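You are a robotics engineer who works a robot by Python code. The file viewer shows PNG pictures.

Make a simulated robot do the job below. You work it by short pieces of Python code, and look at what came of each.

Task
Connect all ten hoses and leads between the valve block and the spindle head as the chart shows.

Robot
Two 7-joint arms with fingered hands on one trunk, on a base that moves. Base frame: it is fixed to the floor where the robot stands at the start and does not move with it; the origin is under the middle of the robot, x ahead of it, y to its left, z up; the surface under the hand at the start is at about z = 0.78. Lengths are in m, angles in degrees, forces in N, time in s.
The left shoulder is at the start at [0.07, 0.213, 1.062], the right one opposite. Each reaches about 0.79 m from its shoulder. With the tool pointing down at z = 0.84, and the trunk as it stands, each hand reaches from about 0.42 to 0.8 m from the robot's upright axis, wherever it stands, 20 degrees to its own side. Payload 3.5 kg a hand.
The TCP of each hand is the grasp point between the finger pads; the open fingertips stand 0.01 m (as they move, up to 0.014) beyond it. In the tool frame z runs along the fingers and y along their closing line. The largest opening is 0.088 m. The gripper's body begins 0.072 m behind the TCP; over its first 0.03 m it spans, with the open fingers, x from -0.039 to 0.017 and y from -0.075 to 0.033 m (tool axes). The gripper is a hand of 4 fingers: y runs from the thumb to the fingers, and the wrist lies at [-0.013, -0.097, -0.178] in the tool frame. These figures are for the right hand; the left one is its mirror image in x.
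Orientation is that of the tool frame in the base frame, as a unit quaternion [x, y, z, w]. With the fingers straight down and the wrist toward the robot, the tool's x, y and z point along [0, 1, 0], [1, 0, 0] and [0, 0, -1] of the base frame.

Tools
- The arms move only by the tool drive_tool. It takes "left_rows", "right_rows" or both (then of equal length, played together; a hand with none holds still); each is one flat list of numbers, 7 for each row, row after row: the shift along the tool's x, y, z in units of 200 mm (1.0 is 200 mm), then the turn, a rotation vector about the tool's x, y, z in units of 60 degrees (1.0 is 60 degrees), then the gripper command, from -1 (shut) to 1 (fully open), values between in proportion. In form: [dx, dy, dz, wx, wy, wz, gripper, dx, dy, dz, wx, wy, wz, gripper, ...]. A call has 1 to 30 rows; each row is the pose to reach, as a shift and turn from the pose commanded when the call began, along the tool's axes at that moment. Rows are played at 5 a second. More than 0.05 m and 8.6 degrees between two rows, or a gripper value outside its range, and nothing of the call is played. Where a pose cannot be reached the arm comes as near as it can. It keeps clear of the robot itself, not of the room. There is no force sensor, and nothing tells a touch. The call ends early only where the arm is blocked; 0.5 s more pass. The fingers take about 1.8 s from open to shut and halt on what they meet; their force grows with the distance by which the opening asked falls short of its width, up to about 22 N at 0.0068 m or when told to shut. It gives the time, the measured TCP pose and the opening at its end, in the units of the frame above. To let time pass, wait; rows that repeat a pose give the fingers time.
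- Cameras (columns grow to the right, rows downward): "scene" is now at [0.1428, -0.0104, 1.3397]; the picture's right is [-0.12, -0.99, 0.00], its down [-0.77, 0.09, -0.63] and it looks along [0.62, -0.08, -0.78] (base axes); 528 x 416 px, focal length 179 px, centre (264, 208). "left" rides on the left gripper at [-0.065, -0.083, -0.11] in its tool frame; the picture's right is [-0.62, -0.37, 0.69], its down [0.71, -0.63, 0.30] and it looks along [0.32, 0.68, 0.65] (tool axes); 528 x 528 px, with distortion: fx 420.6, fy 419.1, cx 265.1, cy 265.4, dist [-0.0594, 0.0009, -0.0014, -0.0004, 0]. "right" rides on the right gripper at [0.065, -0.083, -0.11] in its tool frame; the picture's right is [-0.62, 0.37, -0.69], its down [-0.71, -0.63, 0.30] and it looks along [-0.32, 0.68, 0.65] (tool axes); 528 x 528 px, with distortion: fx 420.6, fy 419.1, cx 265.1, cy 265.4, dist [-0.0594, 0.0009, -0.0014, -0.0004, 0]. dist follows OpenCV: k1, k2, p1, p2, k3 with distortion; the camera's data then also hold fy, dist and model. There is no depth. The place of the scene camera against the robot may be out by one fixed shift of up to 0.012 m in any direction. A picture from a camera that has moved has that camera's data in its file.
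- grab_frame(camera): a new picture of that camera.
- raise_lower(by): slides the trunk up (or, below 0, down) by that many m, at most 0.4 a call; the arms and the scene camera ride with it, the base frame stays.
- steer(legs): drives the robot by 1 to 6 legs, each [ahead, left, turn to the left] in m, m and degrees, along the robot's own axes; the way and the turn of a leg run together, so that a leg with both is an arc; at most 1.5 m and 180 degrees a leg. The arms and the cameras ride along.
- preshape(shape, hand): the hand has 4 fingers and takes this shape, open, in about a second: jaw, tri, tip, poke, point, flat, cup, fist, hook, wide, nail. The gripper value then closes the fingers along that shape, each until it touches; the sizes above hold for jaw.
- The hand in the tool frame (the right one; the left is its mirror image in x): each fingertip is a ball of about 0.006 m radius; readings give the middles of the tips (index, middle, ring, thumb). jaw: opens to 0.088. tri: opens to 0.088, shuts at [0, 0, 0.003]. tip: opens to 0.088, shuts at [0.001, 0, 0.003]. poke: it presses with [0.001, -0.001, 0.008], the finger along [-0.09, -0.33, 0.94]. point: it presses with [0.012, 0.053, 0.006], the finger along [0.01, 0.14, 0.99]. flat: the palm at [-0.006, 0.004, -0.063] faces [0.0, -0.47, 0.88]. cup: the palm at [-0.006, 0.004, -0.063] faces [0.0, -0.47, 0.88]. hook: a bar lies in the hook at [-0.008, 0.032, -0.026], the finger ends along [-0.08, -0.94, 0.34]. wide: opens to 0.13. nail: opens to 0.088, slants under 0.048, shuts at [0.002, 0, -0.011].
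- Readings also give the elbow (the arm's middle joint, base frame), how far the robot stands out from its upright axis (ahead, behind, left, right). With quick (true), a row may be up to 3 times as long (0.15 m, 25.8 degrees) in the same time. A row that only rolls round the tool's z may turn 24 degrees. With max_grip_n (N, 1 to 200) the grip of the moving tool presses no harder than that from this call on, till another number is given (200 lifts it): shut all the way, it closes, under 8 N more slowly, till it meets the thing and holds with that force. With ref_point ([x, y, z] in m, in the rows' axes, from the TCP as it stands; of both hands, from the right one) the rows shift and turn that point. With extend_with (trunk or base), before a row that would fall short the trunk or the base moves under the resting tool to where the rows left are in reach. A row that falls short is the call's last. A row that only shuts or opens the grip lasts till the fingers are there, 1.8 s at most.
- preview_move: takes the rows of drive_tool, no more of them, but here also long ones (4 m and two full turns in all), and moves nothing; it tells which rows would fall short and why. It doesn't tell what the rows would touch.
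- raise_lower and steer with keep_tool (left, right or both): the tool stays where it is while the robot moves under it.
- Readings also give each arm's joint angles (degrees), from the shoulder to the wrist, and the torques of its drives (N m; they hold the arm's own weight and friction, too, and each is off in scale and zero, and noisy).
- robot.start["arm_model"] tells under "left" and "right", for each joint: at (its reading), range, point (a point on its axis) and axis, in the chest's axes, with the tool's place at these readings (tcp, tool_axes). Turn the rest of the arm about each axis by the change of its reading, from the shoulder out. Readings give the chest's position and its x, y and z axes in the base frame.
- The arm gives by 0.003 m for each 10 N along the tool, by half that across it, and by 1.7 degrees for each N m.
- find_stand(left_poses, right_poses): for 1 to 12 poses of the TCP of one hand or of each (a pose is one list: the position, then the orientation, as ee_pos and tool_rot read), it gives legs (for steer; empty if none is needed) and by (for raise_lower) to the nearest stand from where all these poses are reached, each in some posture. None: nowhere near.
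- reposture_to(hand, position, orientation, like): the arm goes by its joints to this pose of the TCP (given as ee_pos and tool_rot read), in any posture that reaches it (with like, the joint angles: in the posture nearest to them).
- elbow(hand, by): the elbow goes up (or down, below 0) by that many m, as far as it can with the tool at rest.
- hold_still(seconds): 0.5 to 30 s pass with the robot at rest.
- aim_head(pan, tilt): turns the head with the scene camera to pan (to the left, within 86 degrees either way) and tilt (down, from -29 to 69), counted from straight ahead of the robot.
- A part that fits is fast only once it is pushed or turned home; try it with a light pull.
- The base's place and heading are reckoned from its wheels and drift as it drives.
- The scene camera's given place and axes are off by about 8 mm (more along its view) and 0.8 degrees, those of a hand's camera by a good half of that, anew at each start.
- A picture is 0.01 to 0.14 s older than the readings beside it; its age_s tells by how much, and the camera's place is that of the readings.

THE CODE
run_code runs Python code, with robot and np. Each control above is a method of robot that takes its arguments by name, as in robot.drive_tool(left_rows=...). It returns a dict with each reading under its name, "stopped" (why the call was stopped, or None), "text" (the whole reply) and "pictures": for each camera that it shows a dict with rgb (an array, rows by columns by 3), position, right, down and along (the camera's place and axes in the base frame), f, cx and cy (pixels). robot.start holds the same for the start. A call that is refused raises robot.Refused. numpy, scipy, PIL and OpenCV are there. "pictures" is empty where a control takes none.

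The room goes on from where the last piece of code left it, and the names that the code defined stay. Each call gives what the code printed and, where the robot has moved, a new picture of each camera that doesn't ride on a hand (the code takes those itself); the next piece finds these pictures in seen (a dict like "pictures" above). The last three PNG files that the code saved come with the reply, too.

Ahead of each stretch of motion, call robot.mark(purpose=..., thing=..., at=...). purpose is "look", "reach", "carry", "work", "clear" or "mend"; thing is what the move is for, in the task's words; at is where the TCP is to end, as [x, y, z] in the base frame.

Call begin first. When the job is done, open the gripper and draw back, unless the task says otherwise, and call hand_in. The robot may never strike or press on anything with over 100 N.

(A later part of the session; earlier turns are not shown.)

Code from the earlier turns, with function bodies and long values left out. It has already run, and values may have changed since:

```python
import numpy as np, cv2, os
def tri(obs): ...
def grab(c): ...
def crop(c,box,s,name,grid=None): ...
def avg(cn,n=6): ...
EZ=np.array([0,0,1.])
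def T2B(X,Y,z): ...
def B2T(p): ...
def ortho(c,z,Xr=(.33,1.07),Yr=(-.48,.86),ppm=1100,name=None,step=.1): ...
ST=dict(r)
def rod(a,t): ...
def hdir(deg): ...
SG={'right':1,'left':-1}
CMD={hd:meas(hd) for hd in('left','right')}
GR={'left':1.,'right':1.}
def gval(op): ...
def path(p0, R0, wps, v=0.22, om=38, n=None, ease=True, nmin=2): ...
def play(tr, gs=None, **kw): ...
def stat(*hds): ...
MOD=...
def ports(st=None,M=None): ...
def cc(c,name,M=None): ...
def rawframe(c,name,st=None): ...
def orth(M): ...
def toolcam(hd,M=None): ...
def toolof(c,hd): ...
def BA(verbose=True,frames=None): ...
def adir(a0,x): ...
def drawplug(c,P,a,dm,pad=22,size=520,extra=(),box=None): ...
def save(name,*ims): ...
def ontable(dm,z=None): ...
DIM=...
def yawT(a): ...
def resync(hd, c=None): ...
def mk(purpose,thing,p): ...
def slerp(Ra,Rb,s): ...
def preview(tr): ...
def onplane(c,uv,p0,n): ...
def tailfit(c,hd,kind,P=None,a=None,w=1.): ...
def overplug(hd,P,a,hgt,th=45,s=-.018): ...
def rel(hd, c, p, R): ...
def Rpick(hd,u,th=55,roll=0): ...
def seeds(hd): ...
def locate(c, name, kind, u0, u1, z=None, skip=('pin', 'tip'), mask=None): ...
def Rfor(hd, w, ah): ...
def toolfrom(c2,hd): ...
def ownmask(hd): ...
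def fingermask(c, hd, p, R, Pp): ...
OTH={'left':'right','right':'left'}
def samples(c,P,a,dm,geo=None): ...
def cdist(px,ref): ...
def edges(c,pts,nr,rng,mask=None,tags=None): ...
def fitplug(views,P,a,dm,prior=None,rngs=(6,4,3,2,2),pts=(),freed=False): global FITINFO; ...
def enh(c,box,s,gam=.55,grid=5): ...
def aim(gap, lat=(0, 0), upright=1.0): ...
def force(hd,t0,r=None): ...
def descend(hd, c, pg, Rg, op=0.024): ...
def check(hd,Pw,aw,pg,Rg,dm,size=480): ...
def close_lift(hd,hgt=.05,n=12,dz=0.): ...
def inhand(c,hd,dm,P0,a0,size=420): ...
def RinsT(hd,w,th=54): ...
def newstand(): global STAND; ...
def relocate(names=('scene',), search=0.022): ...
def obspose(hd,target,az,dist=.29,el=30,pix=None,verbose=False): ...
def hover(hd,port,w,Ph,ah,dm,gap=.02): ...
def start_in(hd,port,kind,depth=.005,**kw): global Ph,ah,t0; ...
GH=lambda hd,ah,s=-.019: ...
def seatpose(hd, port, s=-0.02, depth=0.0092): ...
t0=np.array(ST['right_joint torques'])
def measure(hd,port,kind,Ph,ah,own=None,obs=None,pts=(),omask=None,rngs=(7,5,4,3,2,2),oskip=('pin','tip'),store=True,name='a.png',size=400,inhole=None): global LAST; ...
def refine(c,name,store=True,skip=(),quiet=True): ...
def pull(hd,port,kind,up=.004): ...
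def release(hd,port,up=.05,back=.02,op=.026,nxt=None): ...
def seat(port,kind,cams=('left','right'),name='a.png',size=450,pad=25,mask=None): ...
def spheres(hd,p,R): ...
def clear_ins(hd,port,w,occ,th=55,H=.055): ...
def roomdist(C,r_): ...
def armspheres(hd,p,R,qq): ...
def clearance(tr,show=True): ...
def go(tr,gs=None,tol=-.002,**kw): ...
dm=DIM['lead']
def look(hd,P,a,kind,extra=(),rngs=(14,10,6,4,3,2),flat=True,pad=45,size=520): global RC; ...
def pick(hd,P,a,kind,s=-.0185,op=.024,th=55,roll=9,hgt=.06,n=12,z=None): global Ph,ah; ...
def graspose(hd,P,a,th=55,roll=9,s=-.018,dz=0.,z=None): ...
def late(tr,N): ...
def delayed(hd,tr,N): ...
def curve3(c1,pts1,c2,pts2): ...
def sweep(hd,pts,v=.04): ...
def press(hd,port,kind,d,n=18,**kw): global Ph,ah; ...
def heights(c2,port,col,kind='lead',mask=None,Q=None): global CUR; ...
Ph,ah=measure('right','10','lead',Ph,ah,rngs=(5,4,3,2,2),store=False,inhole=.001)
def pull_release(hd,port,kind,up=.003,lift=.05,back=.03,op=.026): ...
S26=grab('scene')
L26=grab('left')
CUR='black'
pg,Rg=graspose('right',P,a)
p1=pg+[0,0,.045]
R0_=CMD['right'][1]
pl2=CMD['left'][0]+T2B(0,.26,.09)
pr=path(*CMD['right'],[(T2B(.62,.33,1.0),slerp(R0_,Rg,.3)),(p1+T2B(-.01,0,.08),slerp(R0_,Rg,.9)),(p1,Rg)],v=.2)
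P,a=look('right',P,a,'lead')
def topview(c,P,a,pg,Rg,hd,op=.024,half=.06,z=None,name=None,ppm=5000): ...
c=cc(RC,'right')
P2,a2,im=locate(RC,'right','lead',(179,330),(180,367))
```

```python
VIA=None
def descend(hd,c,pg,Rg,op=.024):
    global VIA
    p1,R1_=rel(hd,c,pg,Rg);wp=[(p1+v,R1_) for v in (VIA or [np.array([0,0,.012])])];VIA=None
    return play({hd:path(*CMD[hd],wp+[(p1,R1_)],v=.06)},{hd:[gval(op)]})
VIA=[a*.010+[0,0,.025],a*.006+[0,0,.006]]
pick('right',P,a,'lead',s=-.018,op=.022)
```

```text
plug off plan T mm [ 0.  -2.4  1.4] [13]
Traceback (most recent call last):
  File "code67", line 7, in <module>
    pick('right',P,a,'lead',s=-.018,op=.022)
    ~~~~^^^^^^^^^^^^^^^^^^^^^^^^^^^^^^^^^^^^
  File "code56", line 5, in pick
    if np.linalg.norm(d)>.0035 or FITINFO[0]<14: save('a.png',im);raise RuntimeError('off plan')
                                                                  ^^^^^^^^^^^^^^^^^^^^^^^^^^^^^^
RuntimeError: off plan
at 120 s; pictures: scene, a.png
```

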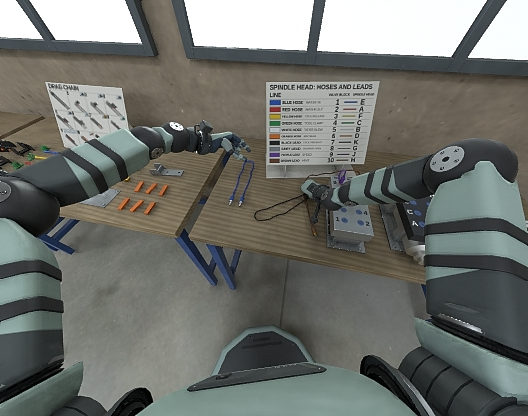

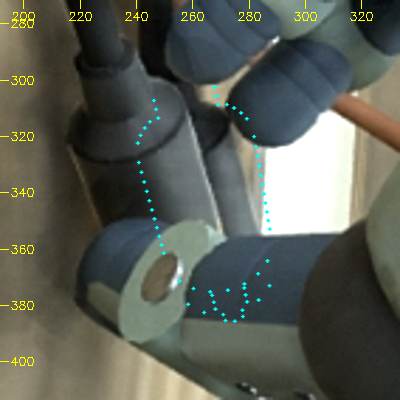

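```python
stat('right');print(ST['right_fingertips'],ST['right_joint torques'])
R27=grab('right');print(B2T(toolof(R27,'right')[0]-CMD['right'][0])*1e3)
Pn,an,im=locate(R27,'right','lead',(237,317),(247,355))
save('a.png',crop(R27,(120,180,380,440),3,None,20),im)
```

```text
right T [0.6466 0.4342 0.7949] err mm [0.6 1.1 5.3] deg 1.07 open 0.0227 q [118.4, 23.8, 14.9, 95.7, -1.7, 30.1, -73.4] elb [0.37 0.27 1.17]
[[0.0061, 0.0162, 0.0037], [-0.0087, 0.0184, 0.0032], [-0.0211, -0.0057, -0.0459], [0.0007, -0.018, 0.0016]] [8.13, -2.49, 1.6, 0.11, 0.03, -1.14, -0.07]
[1.6312 0.9361 5.9448]
plug [0.6536 0.4224 0.7892] u -31.7
at 120 s; pictures: a.png
```

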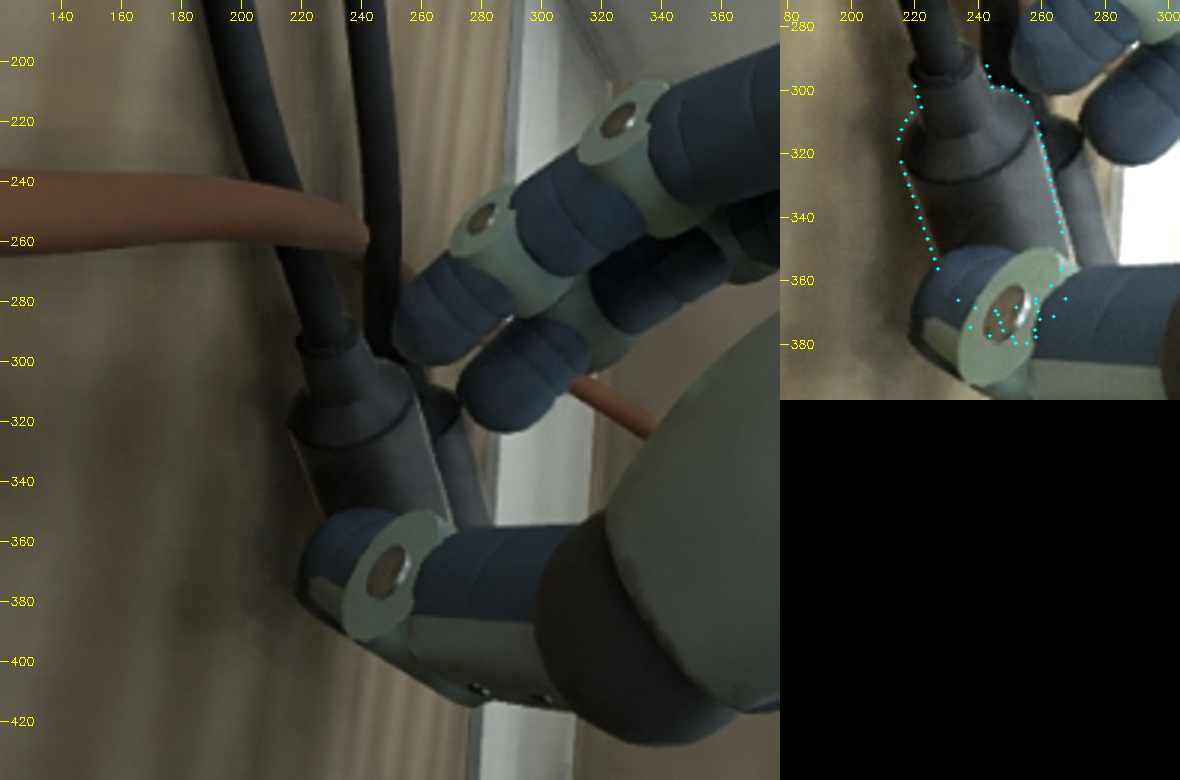

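```python
mk('mend','black lead',CMD['right'][0]+[0,0,.035])
r=play({'right':path(*CMD['right'],[(CMD['right'][0]+[0,0,.035],CMD['right'][1])],v=.08)})
P,a=look('right',Pn,an,'lead',rngs=(8,6,4,3,2));c=cc(RC,'right')
save('b.png',topview(c,P,a,*graspose('right',P,a,s=-.018),'right',.021,half=.07))
```

```text
plug [0.653  0.422  0.7885] u -36.0 pitch 0.1 [39]
at 122 s; pictures: scene, a.png, b.png
```

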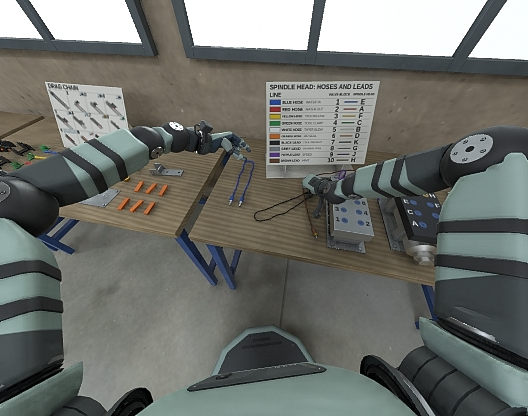

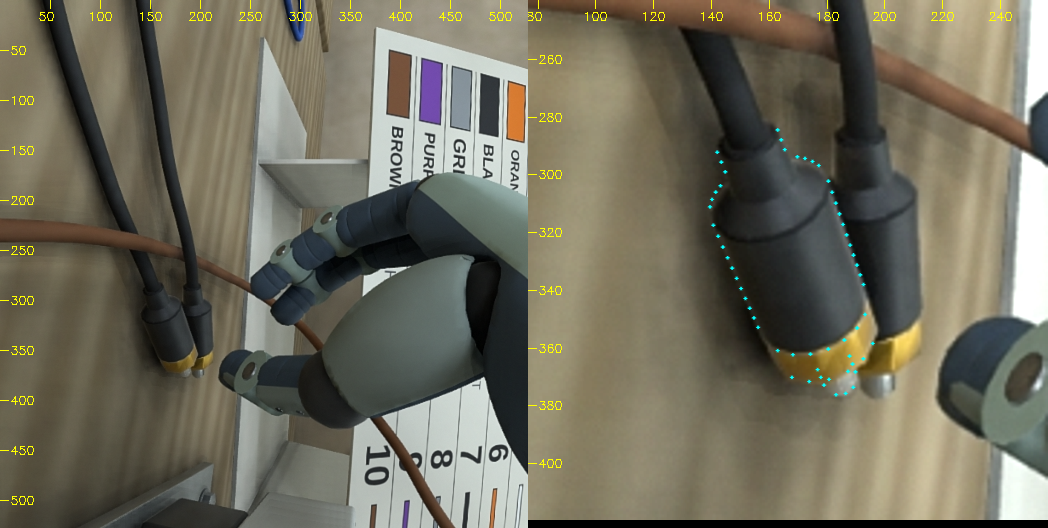

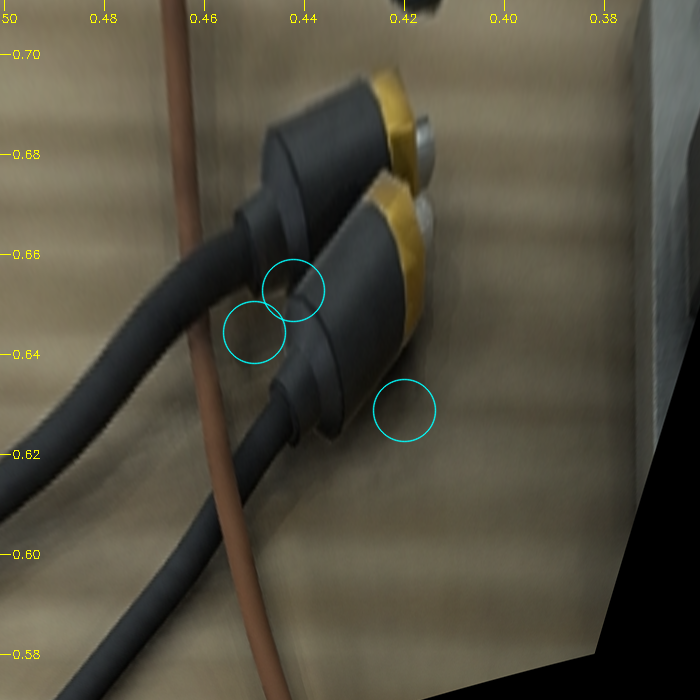

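```python
pick('right',P,a,'lead',s=-.018,op=.0195)
```

```text
plug off plan T mm [-1.7 -0.4 -1.4] [22]
opening 0.0042
axis at grip [ 0.  -2.3  5.4] theta 52.5 [17]
at 127 s; pictures: scene, a.png
```

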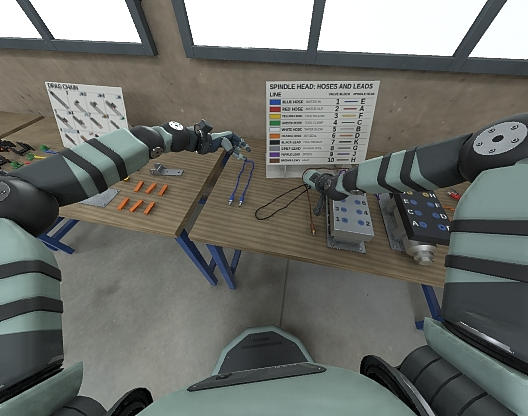

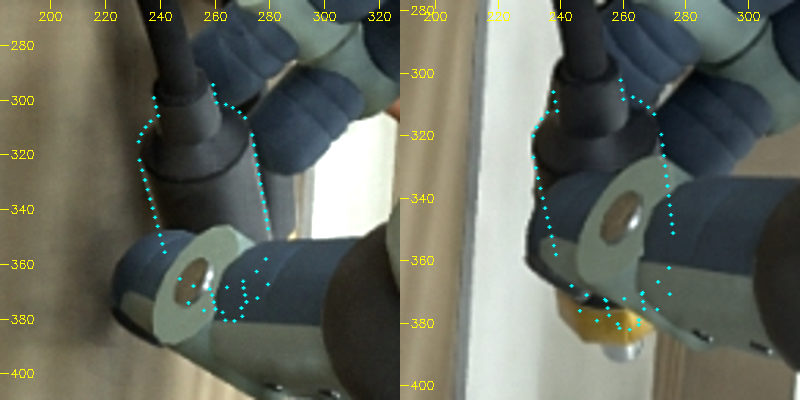

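```python
R28=avg('right',3);print(ST['right_fingertips'])
tc=toolcam('right');tc['rgb']=R28['rgb']
mask=lambda uv:(uv[:,1]>328)&(uv[:,1]<374+np.clip(uv[:,0]-250,0,99)*.35)
P_,a_=fitplug([(tc,mask,['ring'])],Ph+[0,-.002,0]+ah*.002,ah+[0,-.1,0],dm,lambda P,a:np.r_[((P-.022*a)[1]+.001)/.001],rngs=(8,5,3,2),pts=[(tc,.009,np.array([260,387.5]),.7)])
print(P_*1e3,a_,FITINFO,[round((np.array(F)-P_)@a_*1e3,1) for F in ST['right_fingertips']])
save('a.png',drawplug(tc,P_,a_,dm,18,700))
```

```text
[[0.0071, 0.0082, 0.0036], [-0.0073, 0.0091, 0.0034], [-0.0223, -0.0039, -0.0553], [0.0004, -0.0109, 0.0037]]
[-15.2848  -4.6901  16.0651] [-0.8213 -0.1141  0.559 ] [29] [np.float64(-26.8), np.float64(-15.2), np.float64(-34.2), np.float64(-19.1)]
at 127 s; pictures: a.png
```

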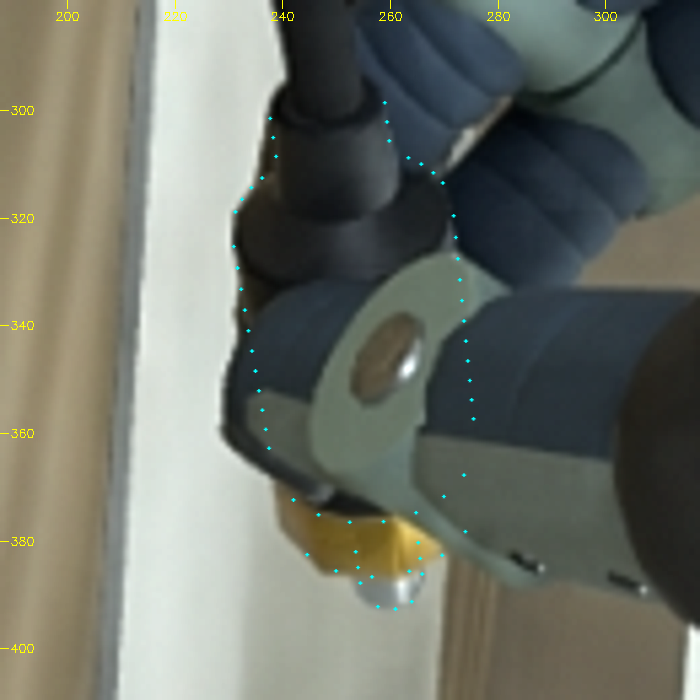

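```python
Ph,ah=P_,a_
def carry(hd,port,w,vias,kind,az=None,dist=.3,el=32,gap=.02,v=.15,nleft=10,tol=-.002,**kw):
    global Ph,ah
    Q=ports()[port];ph,Ri=hover(hd,port,w,Ph,ah,DIM[kind],gap);R0_=CMD[hd][1]
    mk('carry',CUR+' '+kind+' to port '+port,ph)
    pr=path(*CMD[hd],[(p,slerp(R0_,Ri,s)) for p,s in vias]+[(ph,Ri)],v=v);tr={hd:pr}
    if az is not None:
        o=OTH[hd];tr[o]=delayed(o,path(*CMD[o],[obspose(o,Q+[0,0,.015],az,dist,el)],n=nleft),len(pr))
    r=go(tr,tol=tol);print('opening',r[hd+'_opening'])
    Ph,ah=measure(hd,port,kind,Ph,ah,**kw);save('b.png',LAST['obs']['rgb'],LAST['own']['rgb'])
carry('right','7',50,[(T2B(.63,.42,.93),.4),(T2B(.615,.345,.955),.95)],'lead',az=140,dist=.31)
```

```text
rows 18 near: {'r-plugs': (23, 17)}
opening 0.0025
r:5,6,7 0.5mm/0.0px l:3,5,6,7,8 1.2mm/0.1px tip-port T mm [ 0.8 -5.9 14.3] nut gap 24.1 tilt [ -5.2 -11.2] in hand [-19.8  -1.7  17.2] [-0.926 -0.07   0.371] [16, 39]
at 132 s; pictures: scene, a.png, b.png
```

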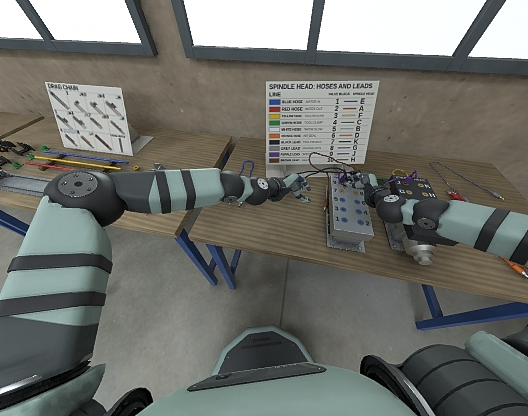

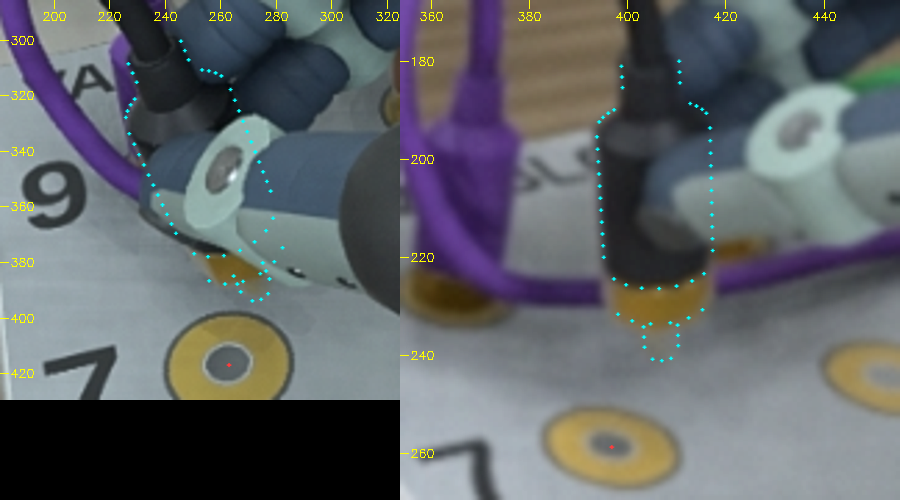

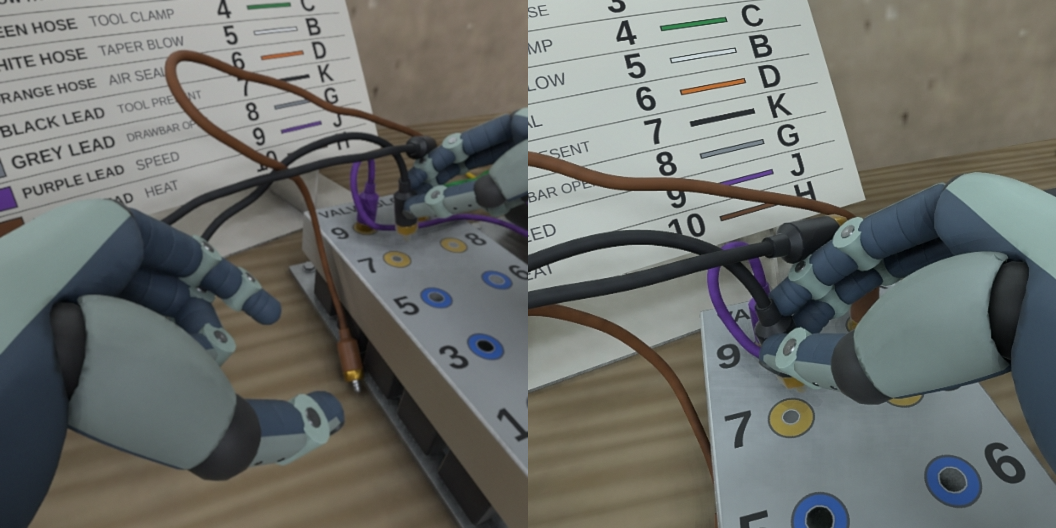

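```python
L29=avg('left',3);R29=avg('right',3);S29=avg('scene',3)
save('a.png',enh(L29,(350,90,528,250),5,.7,20),enh(R29,(220,160,400,330),4.7,.7,20))
save('b.png',enh(S29,(290,140,400,215),10,.7,10));print(ST['right_fingertips'])
```

```text
[[0.0067, 0.0085, 0.003], [-0.0073, 0.0091, 0.0034], [-0.0223, -0.0039, -0.0553], [-0.0015, -0.0085, 0.0034]]
at 132 s; pictures: a.png, b.png
```

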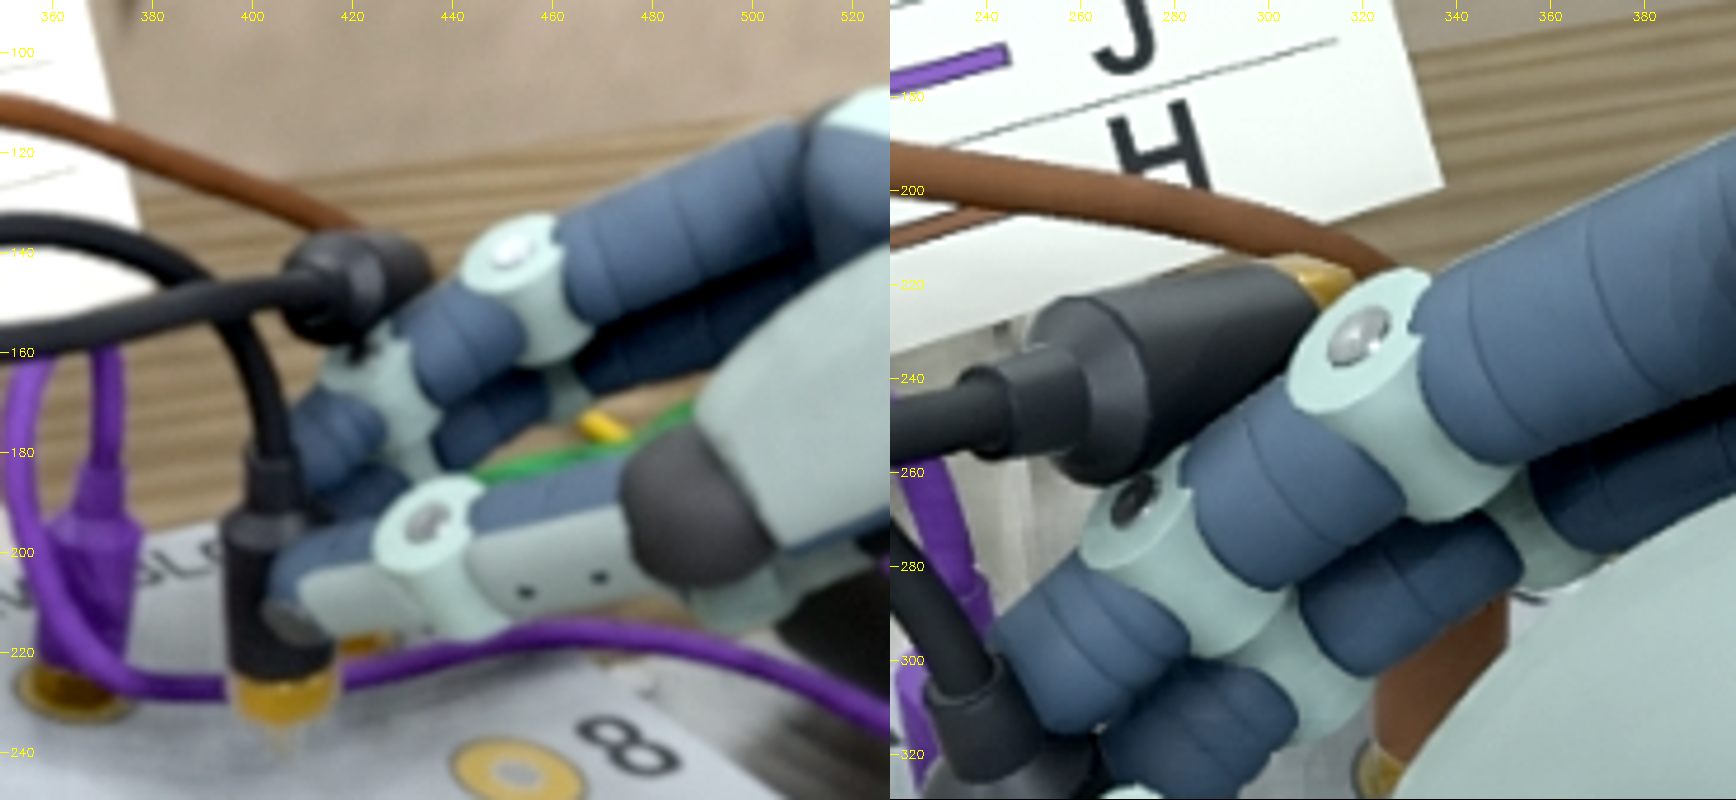

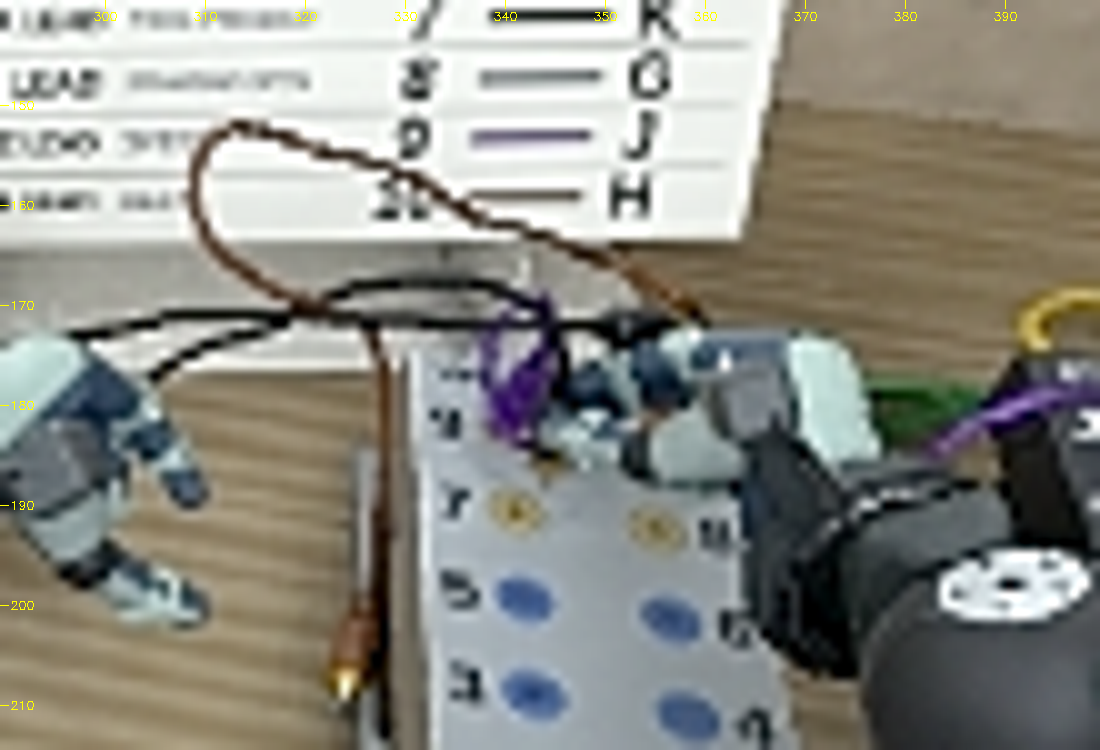

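```python
p1,R1_=aim(.005);mk('carry','black lead to port 7',p1)
r=go({'right':path(*CMD['right'],[(p1,R1_)],n=6)});print(r['right_opening'])
Ph,ah=measure('right','7','lead',Ph,ah,rngs=(5,4,3,2,2))
```

```text
rows 6 near: {'r-valve': (24, 5), 'r-plugs': (22, 5)}
0.0027
r:5,6,7 0.7mm/0.0px l:3,5,6,7,8 1.3mm/0.1px tip-port T mm [ 0.  -0.6  5.2] nut gap 15.2 tilt [-0.7 -2. ] in hand [-20.4  -1.1  17. ] [-0.937 -0.058  0.343] [14, 39]
at 134 s; pictures: scene, a.png
```

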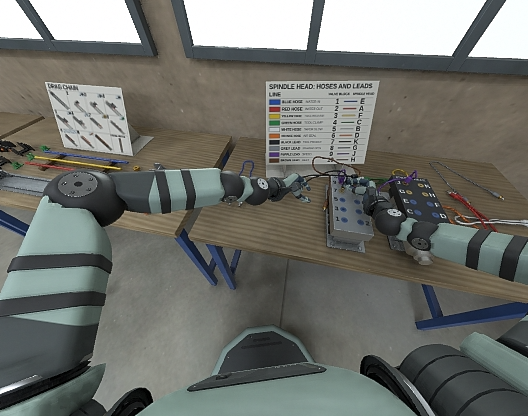

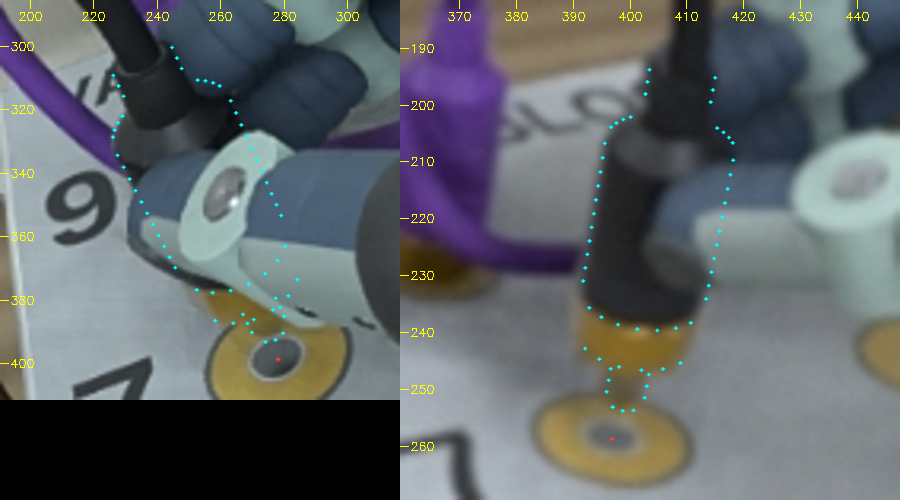

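```python
start_in('right','7','lead',.006)
tipd=B2T(LAST['P']+LAST['a']*dm[0]-LAST['Q'])
if tipd[2]<-.001 and np.hypot(*tipd[:2])<.0018: press('right','7','lead',.011,n=12)
```

```text
F [4.7 1.2 2.6] 0.0035
r:5,6,7 0.7mm/0.0px l:3,5,6,7 1.3mm/0.0px tip-port T mm [-0.6  1.4 -3.4] nut gap 6.6 tilt [-5.  -0.1] in hand [-19.1  -2.   18.1] [-0.949 -0.132  0.285] [11, 31]
F [-0.8 -2.1  1.8] 0.0033
r:5,6 0.8mm/0.1px l:3,5,6,7 1.1mm/0.1px tip-port T mm [ -0.2  -0.6 -12.8] nut gap -2.8 tilt [-1.1 -2.7] in hand [-16.8  -0.8  17.7] [-0.954 -0.045  0.296] [4, 15]
give [-1.  -1.  -0.3]
at 138 s; pictures: scene, a.png
```

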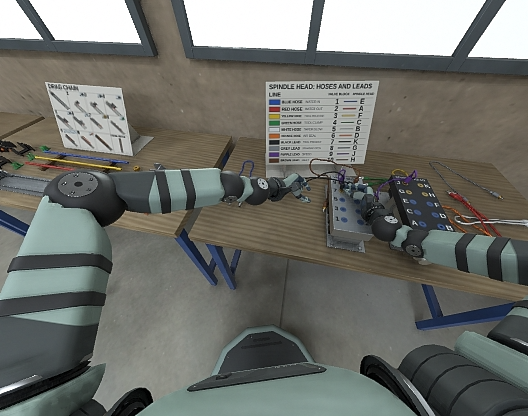

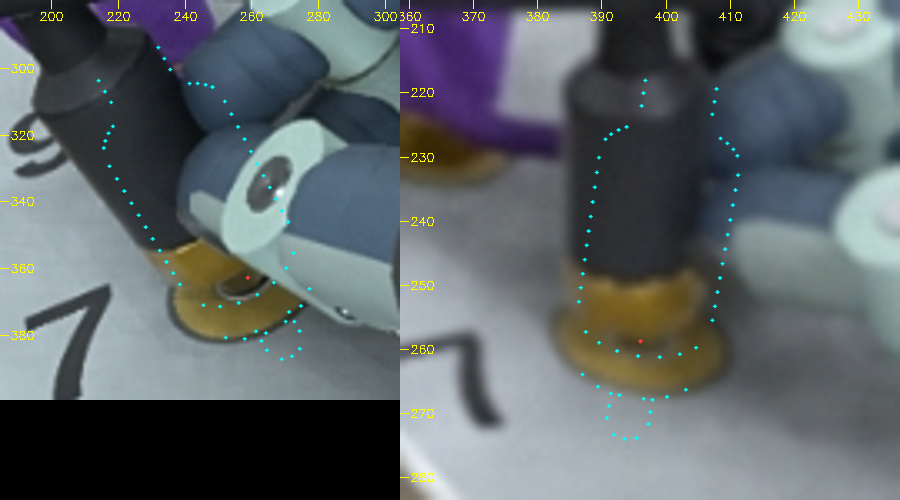

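```python
co,cb=LAST['co'],LAST['cb'];Q=ports()['7']
A,e=tri([(co,(210,299)),(cb,(395.5,219))]);B,e2=tri([(co,(243,349)),(cb,(395,245))]);a=(B-A)/np.linalg.norm(B-A);print(B2T(A-Q),B2T(B-Q),e,e2)
P,a=fitplug([(co,lambda uv:uv[:,0]>238,['pin','tip']),(cb,None,['pin','tip'])],B+a*.006,a,dm,None,rngs=(6,4,3,2,2));print(B2T(P-Q)*1e3,B2T(P+a*.01-Q)*1e3,np.degrees(B2T(a)[:2]),FITINFO)
save('a.png',drawplug(co,P,a,dm,14,420,extra=[Q]),drawplug(cb,P,a,dm,14,420,extra=[Q]),crop(LAST['obs'],(230,40,528,338),1.5,None))
```

```text
[0.002  0.006  0.0337] [-0.0002  0.0029  0.0112] [np.float64(0.0005164854762540368), np.float64(0.0005164854762539764)] [np.float64(0.0012945165483649091), np.float64(0.0012945165483649094)]
[1.3479 1.8749 6.8881] [ 1.3044  0.4791 -3.0139] [-0.2494 -7.9973] [29, 45]
at 138 s; pictures: a.png
```

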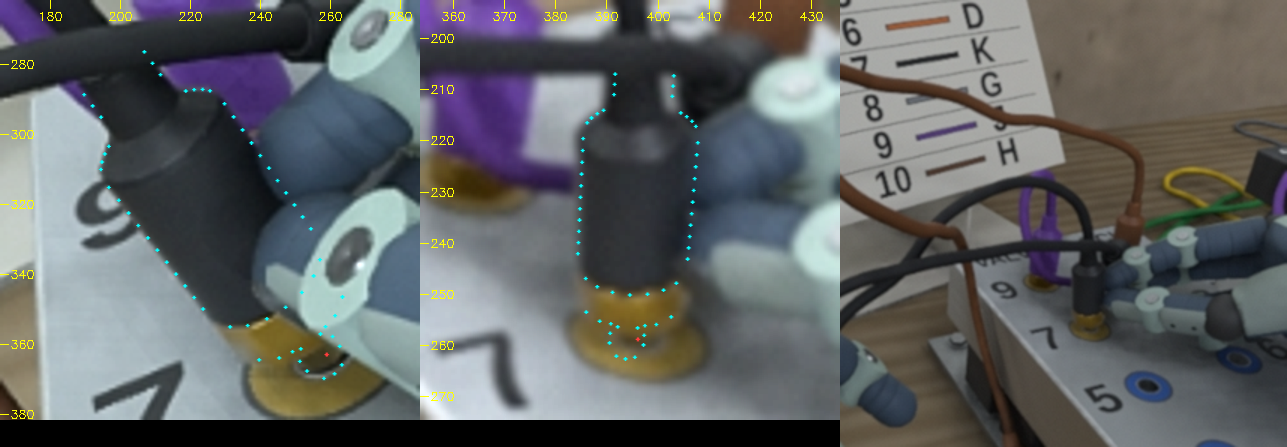

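```python
def regrip_pose(hd,P,a,w,th=55,s=-.0185,G=(0,-.0005,.002)):
    t=np.radians(th);a_h=np.array([-np.sin(t)*SG[hd],0,np.cos(t)]);R=Rfor(hd,w,a_h)
    ax=np.cross(-EZ,a);R=rod(ax/max(np.linalg.norm(ax),1e-9),np.arcsin(np.linalg.norm(ax)))@R
    G=np.array(G)*[SG[hd],1,1];return P+s*a-R@G,R,G-s*a_h,a_h
pg,Rg,Ph,ah=regrip_pose('right',P,a,52,57)
off=CMD['right'][0]-LAST['p'];dR=CMD['right'][1]@LAST['R'].T;print(B2T(off)*1e3,B2T(pg-LAST['p'])*1e3)
p1,R1_=pg+off,dR@Rg;w_=hdir(52)
mk('mend','black lead in port 7',p1)
c0=(CMD['right'][0]-w_*.003,CMD['right'][1])
tr=[c0]*3+path(*c0,[(p1-w_*.013,R1_),(p1,R1_)],v=.03,om=25)
r=go({'right':tr},{'right':[gval(.024)]});print(r['right_fingertips'])
Ph,ah=measure('right','7','lead',Ph,ah,rngs=(6,4,3,2,2));print('grip point in hand',(Ph-.0185*ah)*1e3)
```

```text
[1.0475 1.0263 0.2613] [ 7.7632 11.5556  7.4742]
rows 12 near: {'r-valve': (0, 0), 'r-plugs': (10, 11)}
[[0.007, 0.0176, 0.0039], [-0.0063, 0.0179, 0.0025], [-0.021, -0.0058, -0.0469], [-0.0009, -0.0184, 0.0026]]
r:5,6 0.9mm/0.0px l:3,5,6 1.2mm/0.1px tip-port T mm [ 2.6  0.4 -1.8] nut gap 8.0 tilt [ -0.8 -10.7] in hand [-13.8   1.   11. ] [-0.864  0.018  0.503] [29, 27]
grip point in hand [2.2296 0.6394 1.6891]
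at 142 s; pictures: scene, a.png
```

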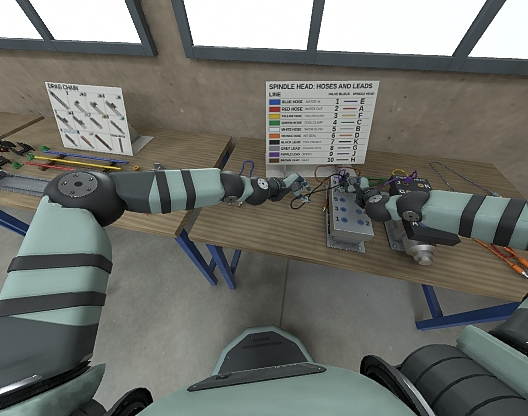

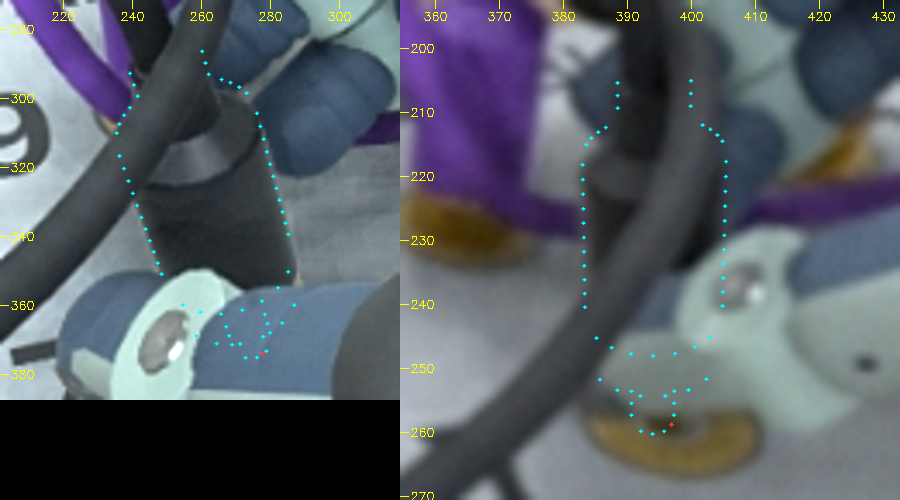

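```python
save('a.png',enh(LAST['obs'],(250,100,528,400),2.6,.7,20),enh(LAST['own'],(100,150,400,450),2.6,.7,20))
```

```text
at 142 s; pictures: a.png
```

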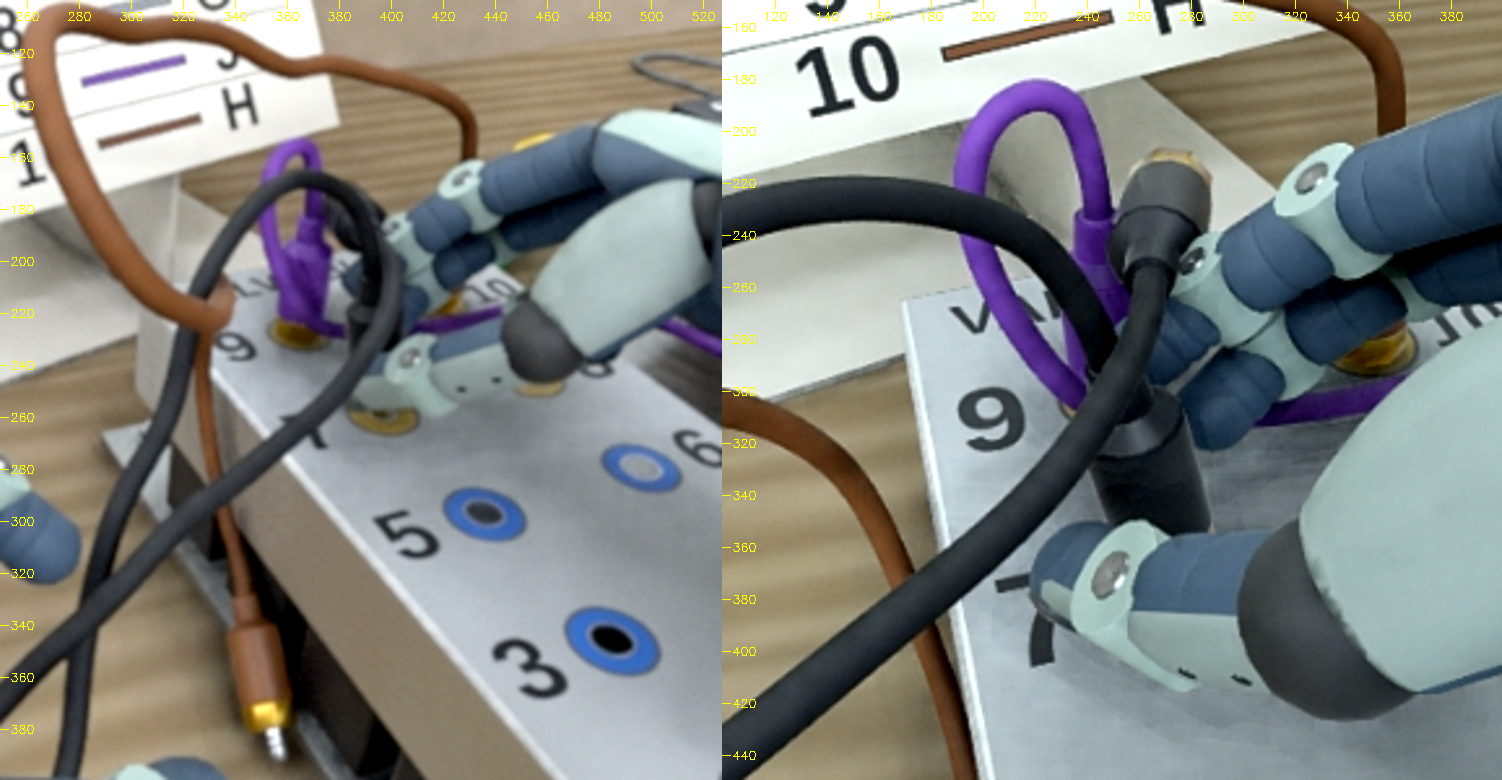

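```python
p1,R1_=CMD['right'];p1=p1+[0,0,.001]
r=play({'right':[(p1,R1_)]*3},{'right':[GR['right'],-1]},max_grip_n=12);print(r['right_opening'],r['right_fingertips'])
Ph,ah=measure('right','7','lead',Ph+[-.001,-.001,0],ah,rngs=(6,4,3,2,2));print('grip point in hand',(Ph-.0185*ah)*1e3)
```

```text
0.0049 [[0.0066, 0.007, 0.0043], [-0.0088, 0.0084, 0.0036], [-0.0202, -0.0059, -0.049], [-0.0005, -0.0118, 0.0034]]
r:5,6 0.3mm/0.0px l:3,5,6 1.1mm/0.0px tip-port T mm [ 0.9 -0.2  2.1] nut gap 11.9 tilt [ -2.7 -11. ] in hand [-12.6   0.6   7.9] [-0.877 -0.005  0.481] [18, 16]
grip point in hand [ 3.6459  0.6736 -1.0481]
at 145 s; pictures: scene, a.png
```

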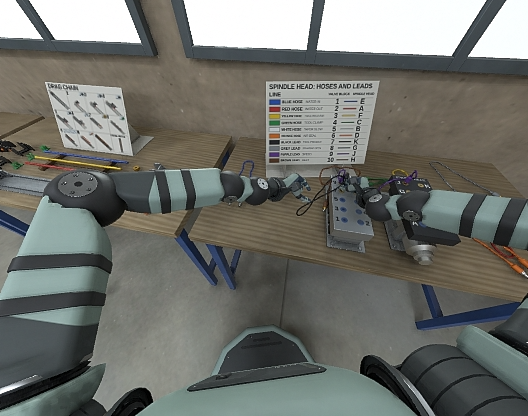

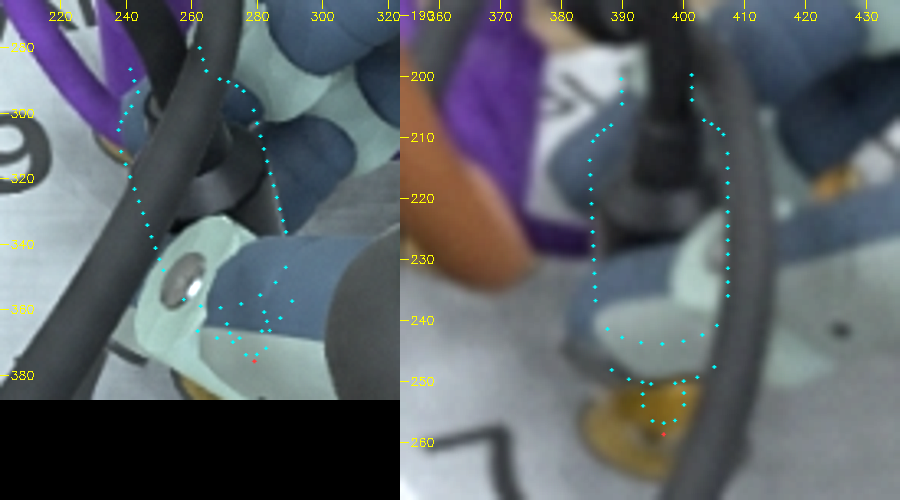

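```python
co,cb=LAST['co'],LAST['cb']
save('a.png',enh(LAST['own'],(225,270,305,350),8,.5,10),enh(LAST['obs'],(370,195,425,270),8.5,.5,10))
```

```text
at 145 s; pictures: a.png
```

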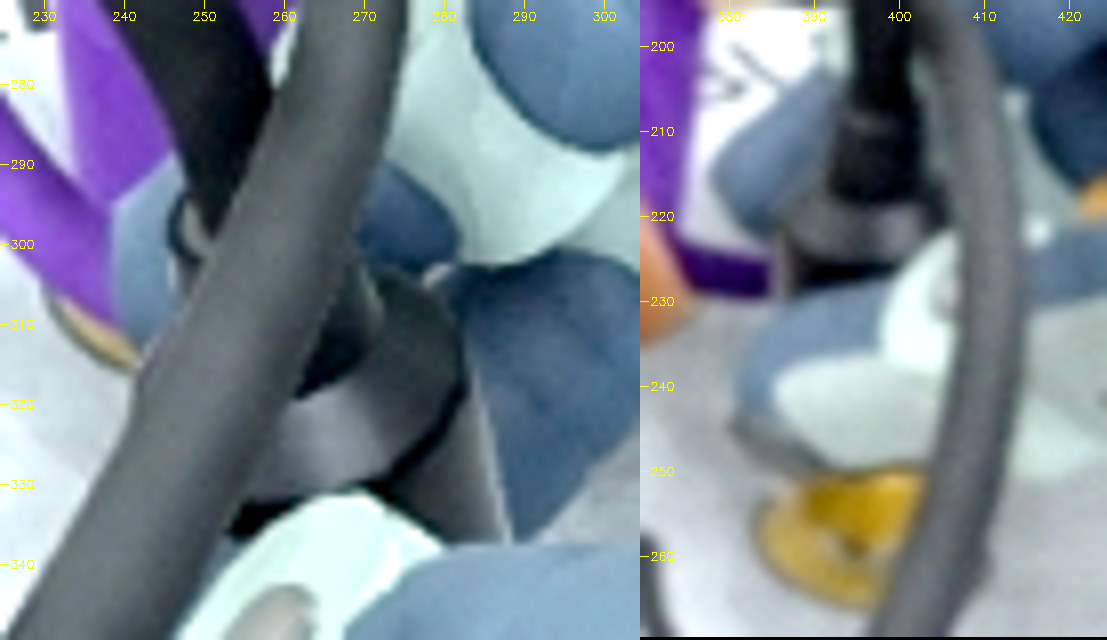

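```python
A,e=tri([(co,(262,318)),(cb,(397,221))]);a=(Q+[0,0,-.001]-A);a/=np.linalg.norm(a);P=A+a*.027
print(B2T(A-Q)*1e3,e,np.degrees(B2T(a)[:2]),'tip',B2T(P+a*.01-Q)*1e3)
LAST['P'],LAST['a']=P,a;Ph,ah=LAST['R'].T@(P-LAST['p']),LAST['R'].T@a;print(Ph*1e3,ah,(Ph-.0185*ah)*1e3)
t0=np.array(ST['right_joint torques'])
p1,R1_=aim(-.005);mk('work','black lead into port 7',p1)
r=go({'right':path(*CMD['right'],[(p1,R1_)],n=5)});print(force('right',t0),r['right_opening'])
press('right','7','lead',.011,n=14)
```

```text
[ 1.0423  5.9534 32.2974] [np.float64(0.00022548221297103918), np.float64(0.0002254822129711091)] [ -1.7646 -10.0795] tip [-0.0973 -0.5557 -4.1078]
[-18.0173  -0.564   10.7913] [-0.865  -0.0024  0.5017] [-2.0145 -0.5192  1.5092]
rows 5 near: {'r-valve': (13, 4), 'r-plugs': (10, 0)}
[ 2.7 -0.3  0.4] 0.0048
F [ 1.8 -1.   7.8] 0.0058
r:5,6 1.1mm/0.0px l:3,5,6 1.0mm/0.2px tip-port T mm [-0.   0.2 -7.8] nut gap 2.1 tilt [-0.5  1.7] in hand [-15.   -0.7   9. ] [-0.856 -0.025  0.516] [16, 20]
give [-0.   0.8  3.3]
at 148 s; pictures: scene, a.png
```

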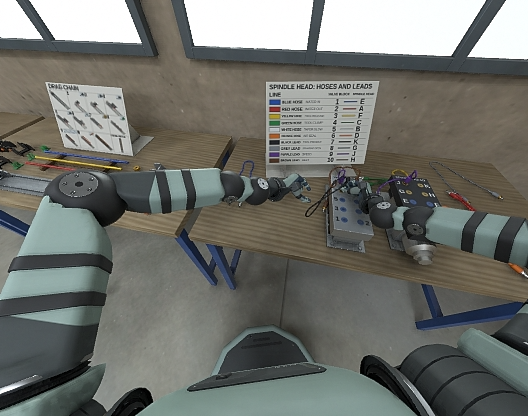

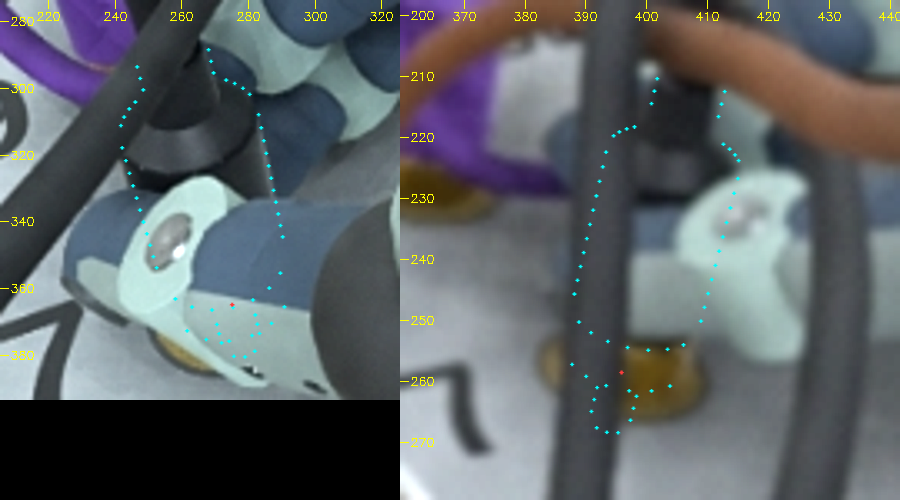

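```python
press('right','7','lead',.006,n=16)
S30=grab('scene')
save('b.png',enh(LAST['obs'],(200,100,528,528),1.6,.7,50),enh(LAST['own'],(0,60,528,528),1.45,.7,50));save('c.png',enh(S30,(290,150,400,235),8,.7,10))
```

```text
F [ 2.8 -0.9 13.3] 0.0049
r:5,6 1.4mm/0.0px l:3,5,6 0.8mm/0.2px tip-port T mm [ 0.  -0.1 -9.3] nut gap 0.7 tilt [0.3 0.6] in hand [-14.3  -0.2   9. ] [-0.865 -0.005  0.503] [22, 17]
give [-0.5  1.   7.3]
at 149 s; pictures: scene, a.png, b.png, c.png
```

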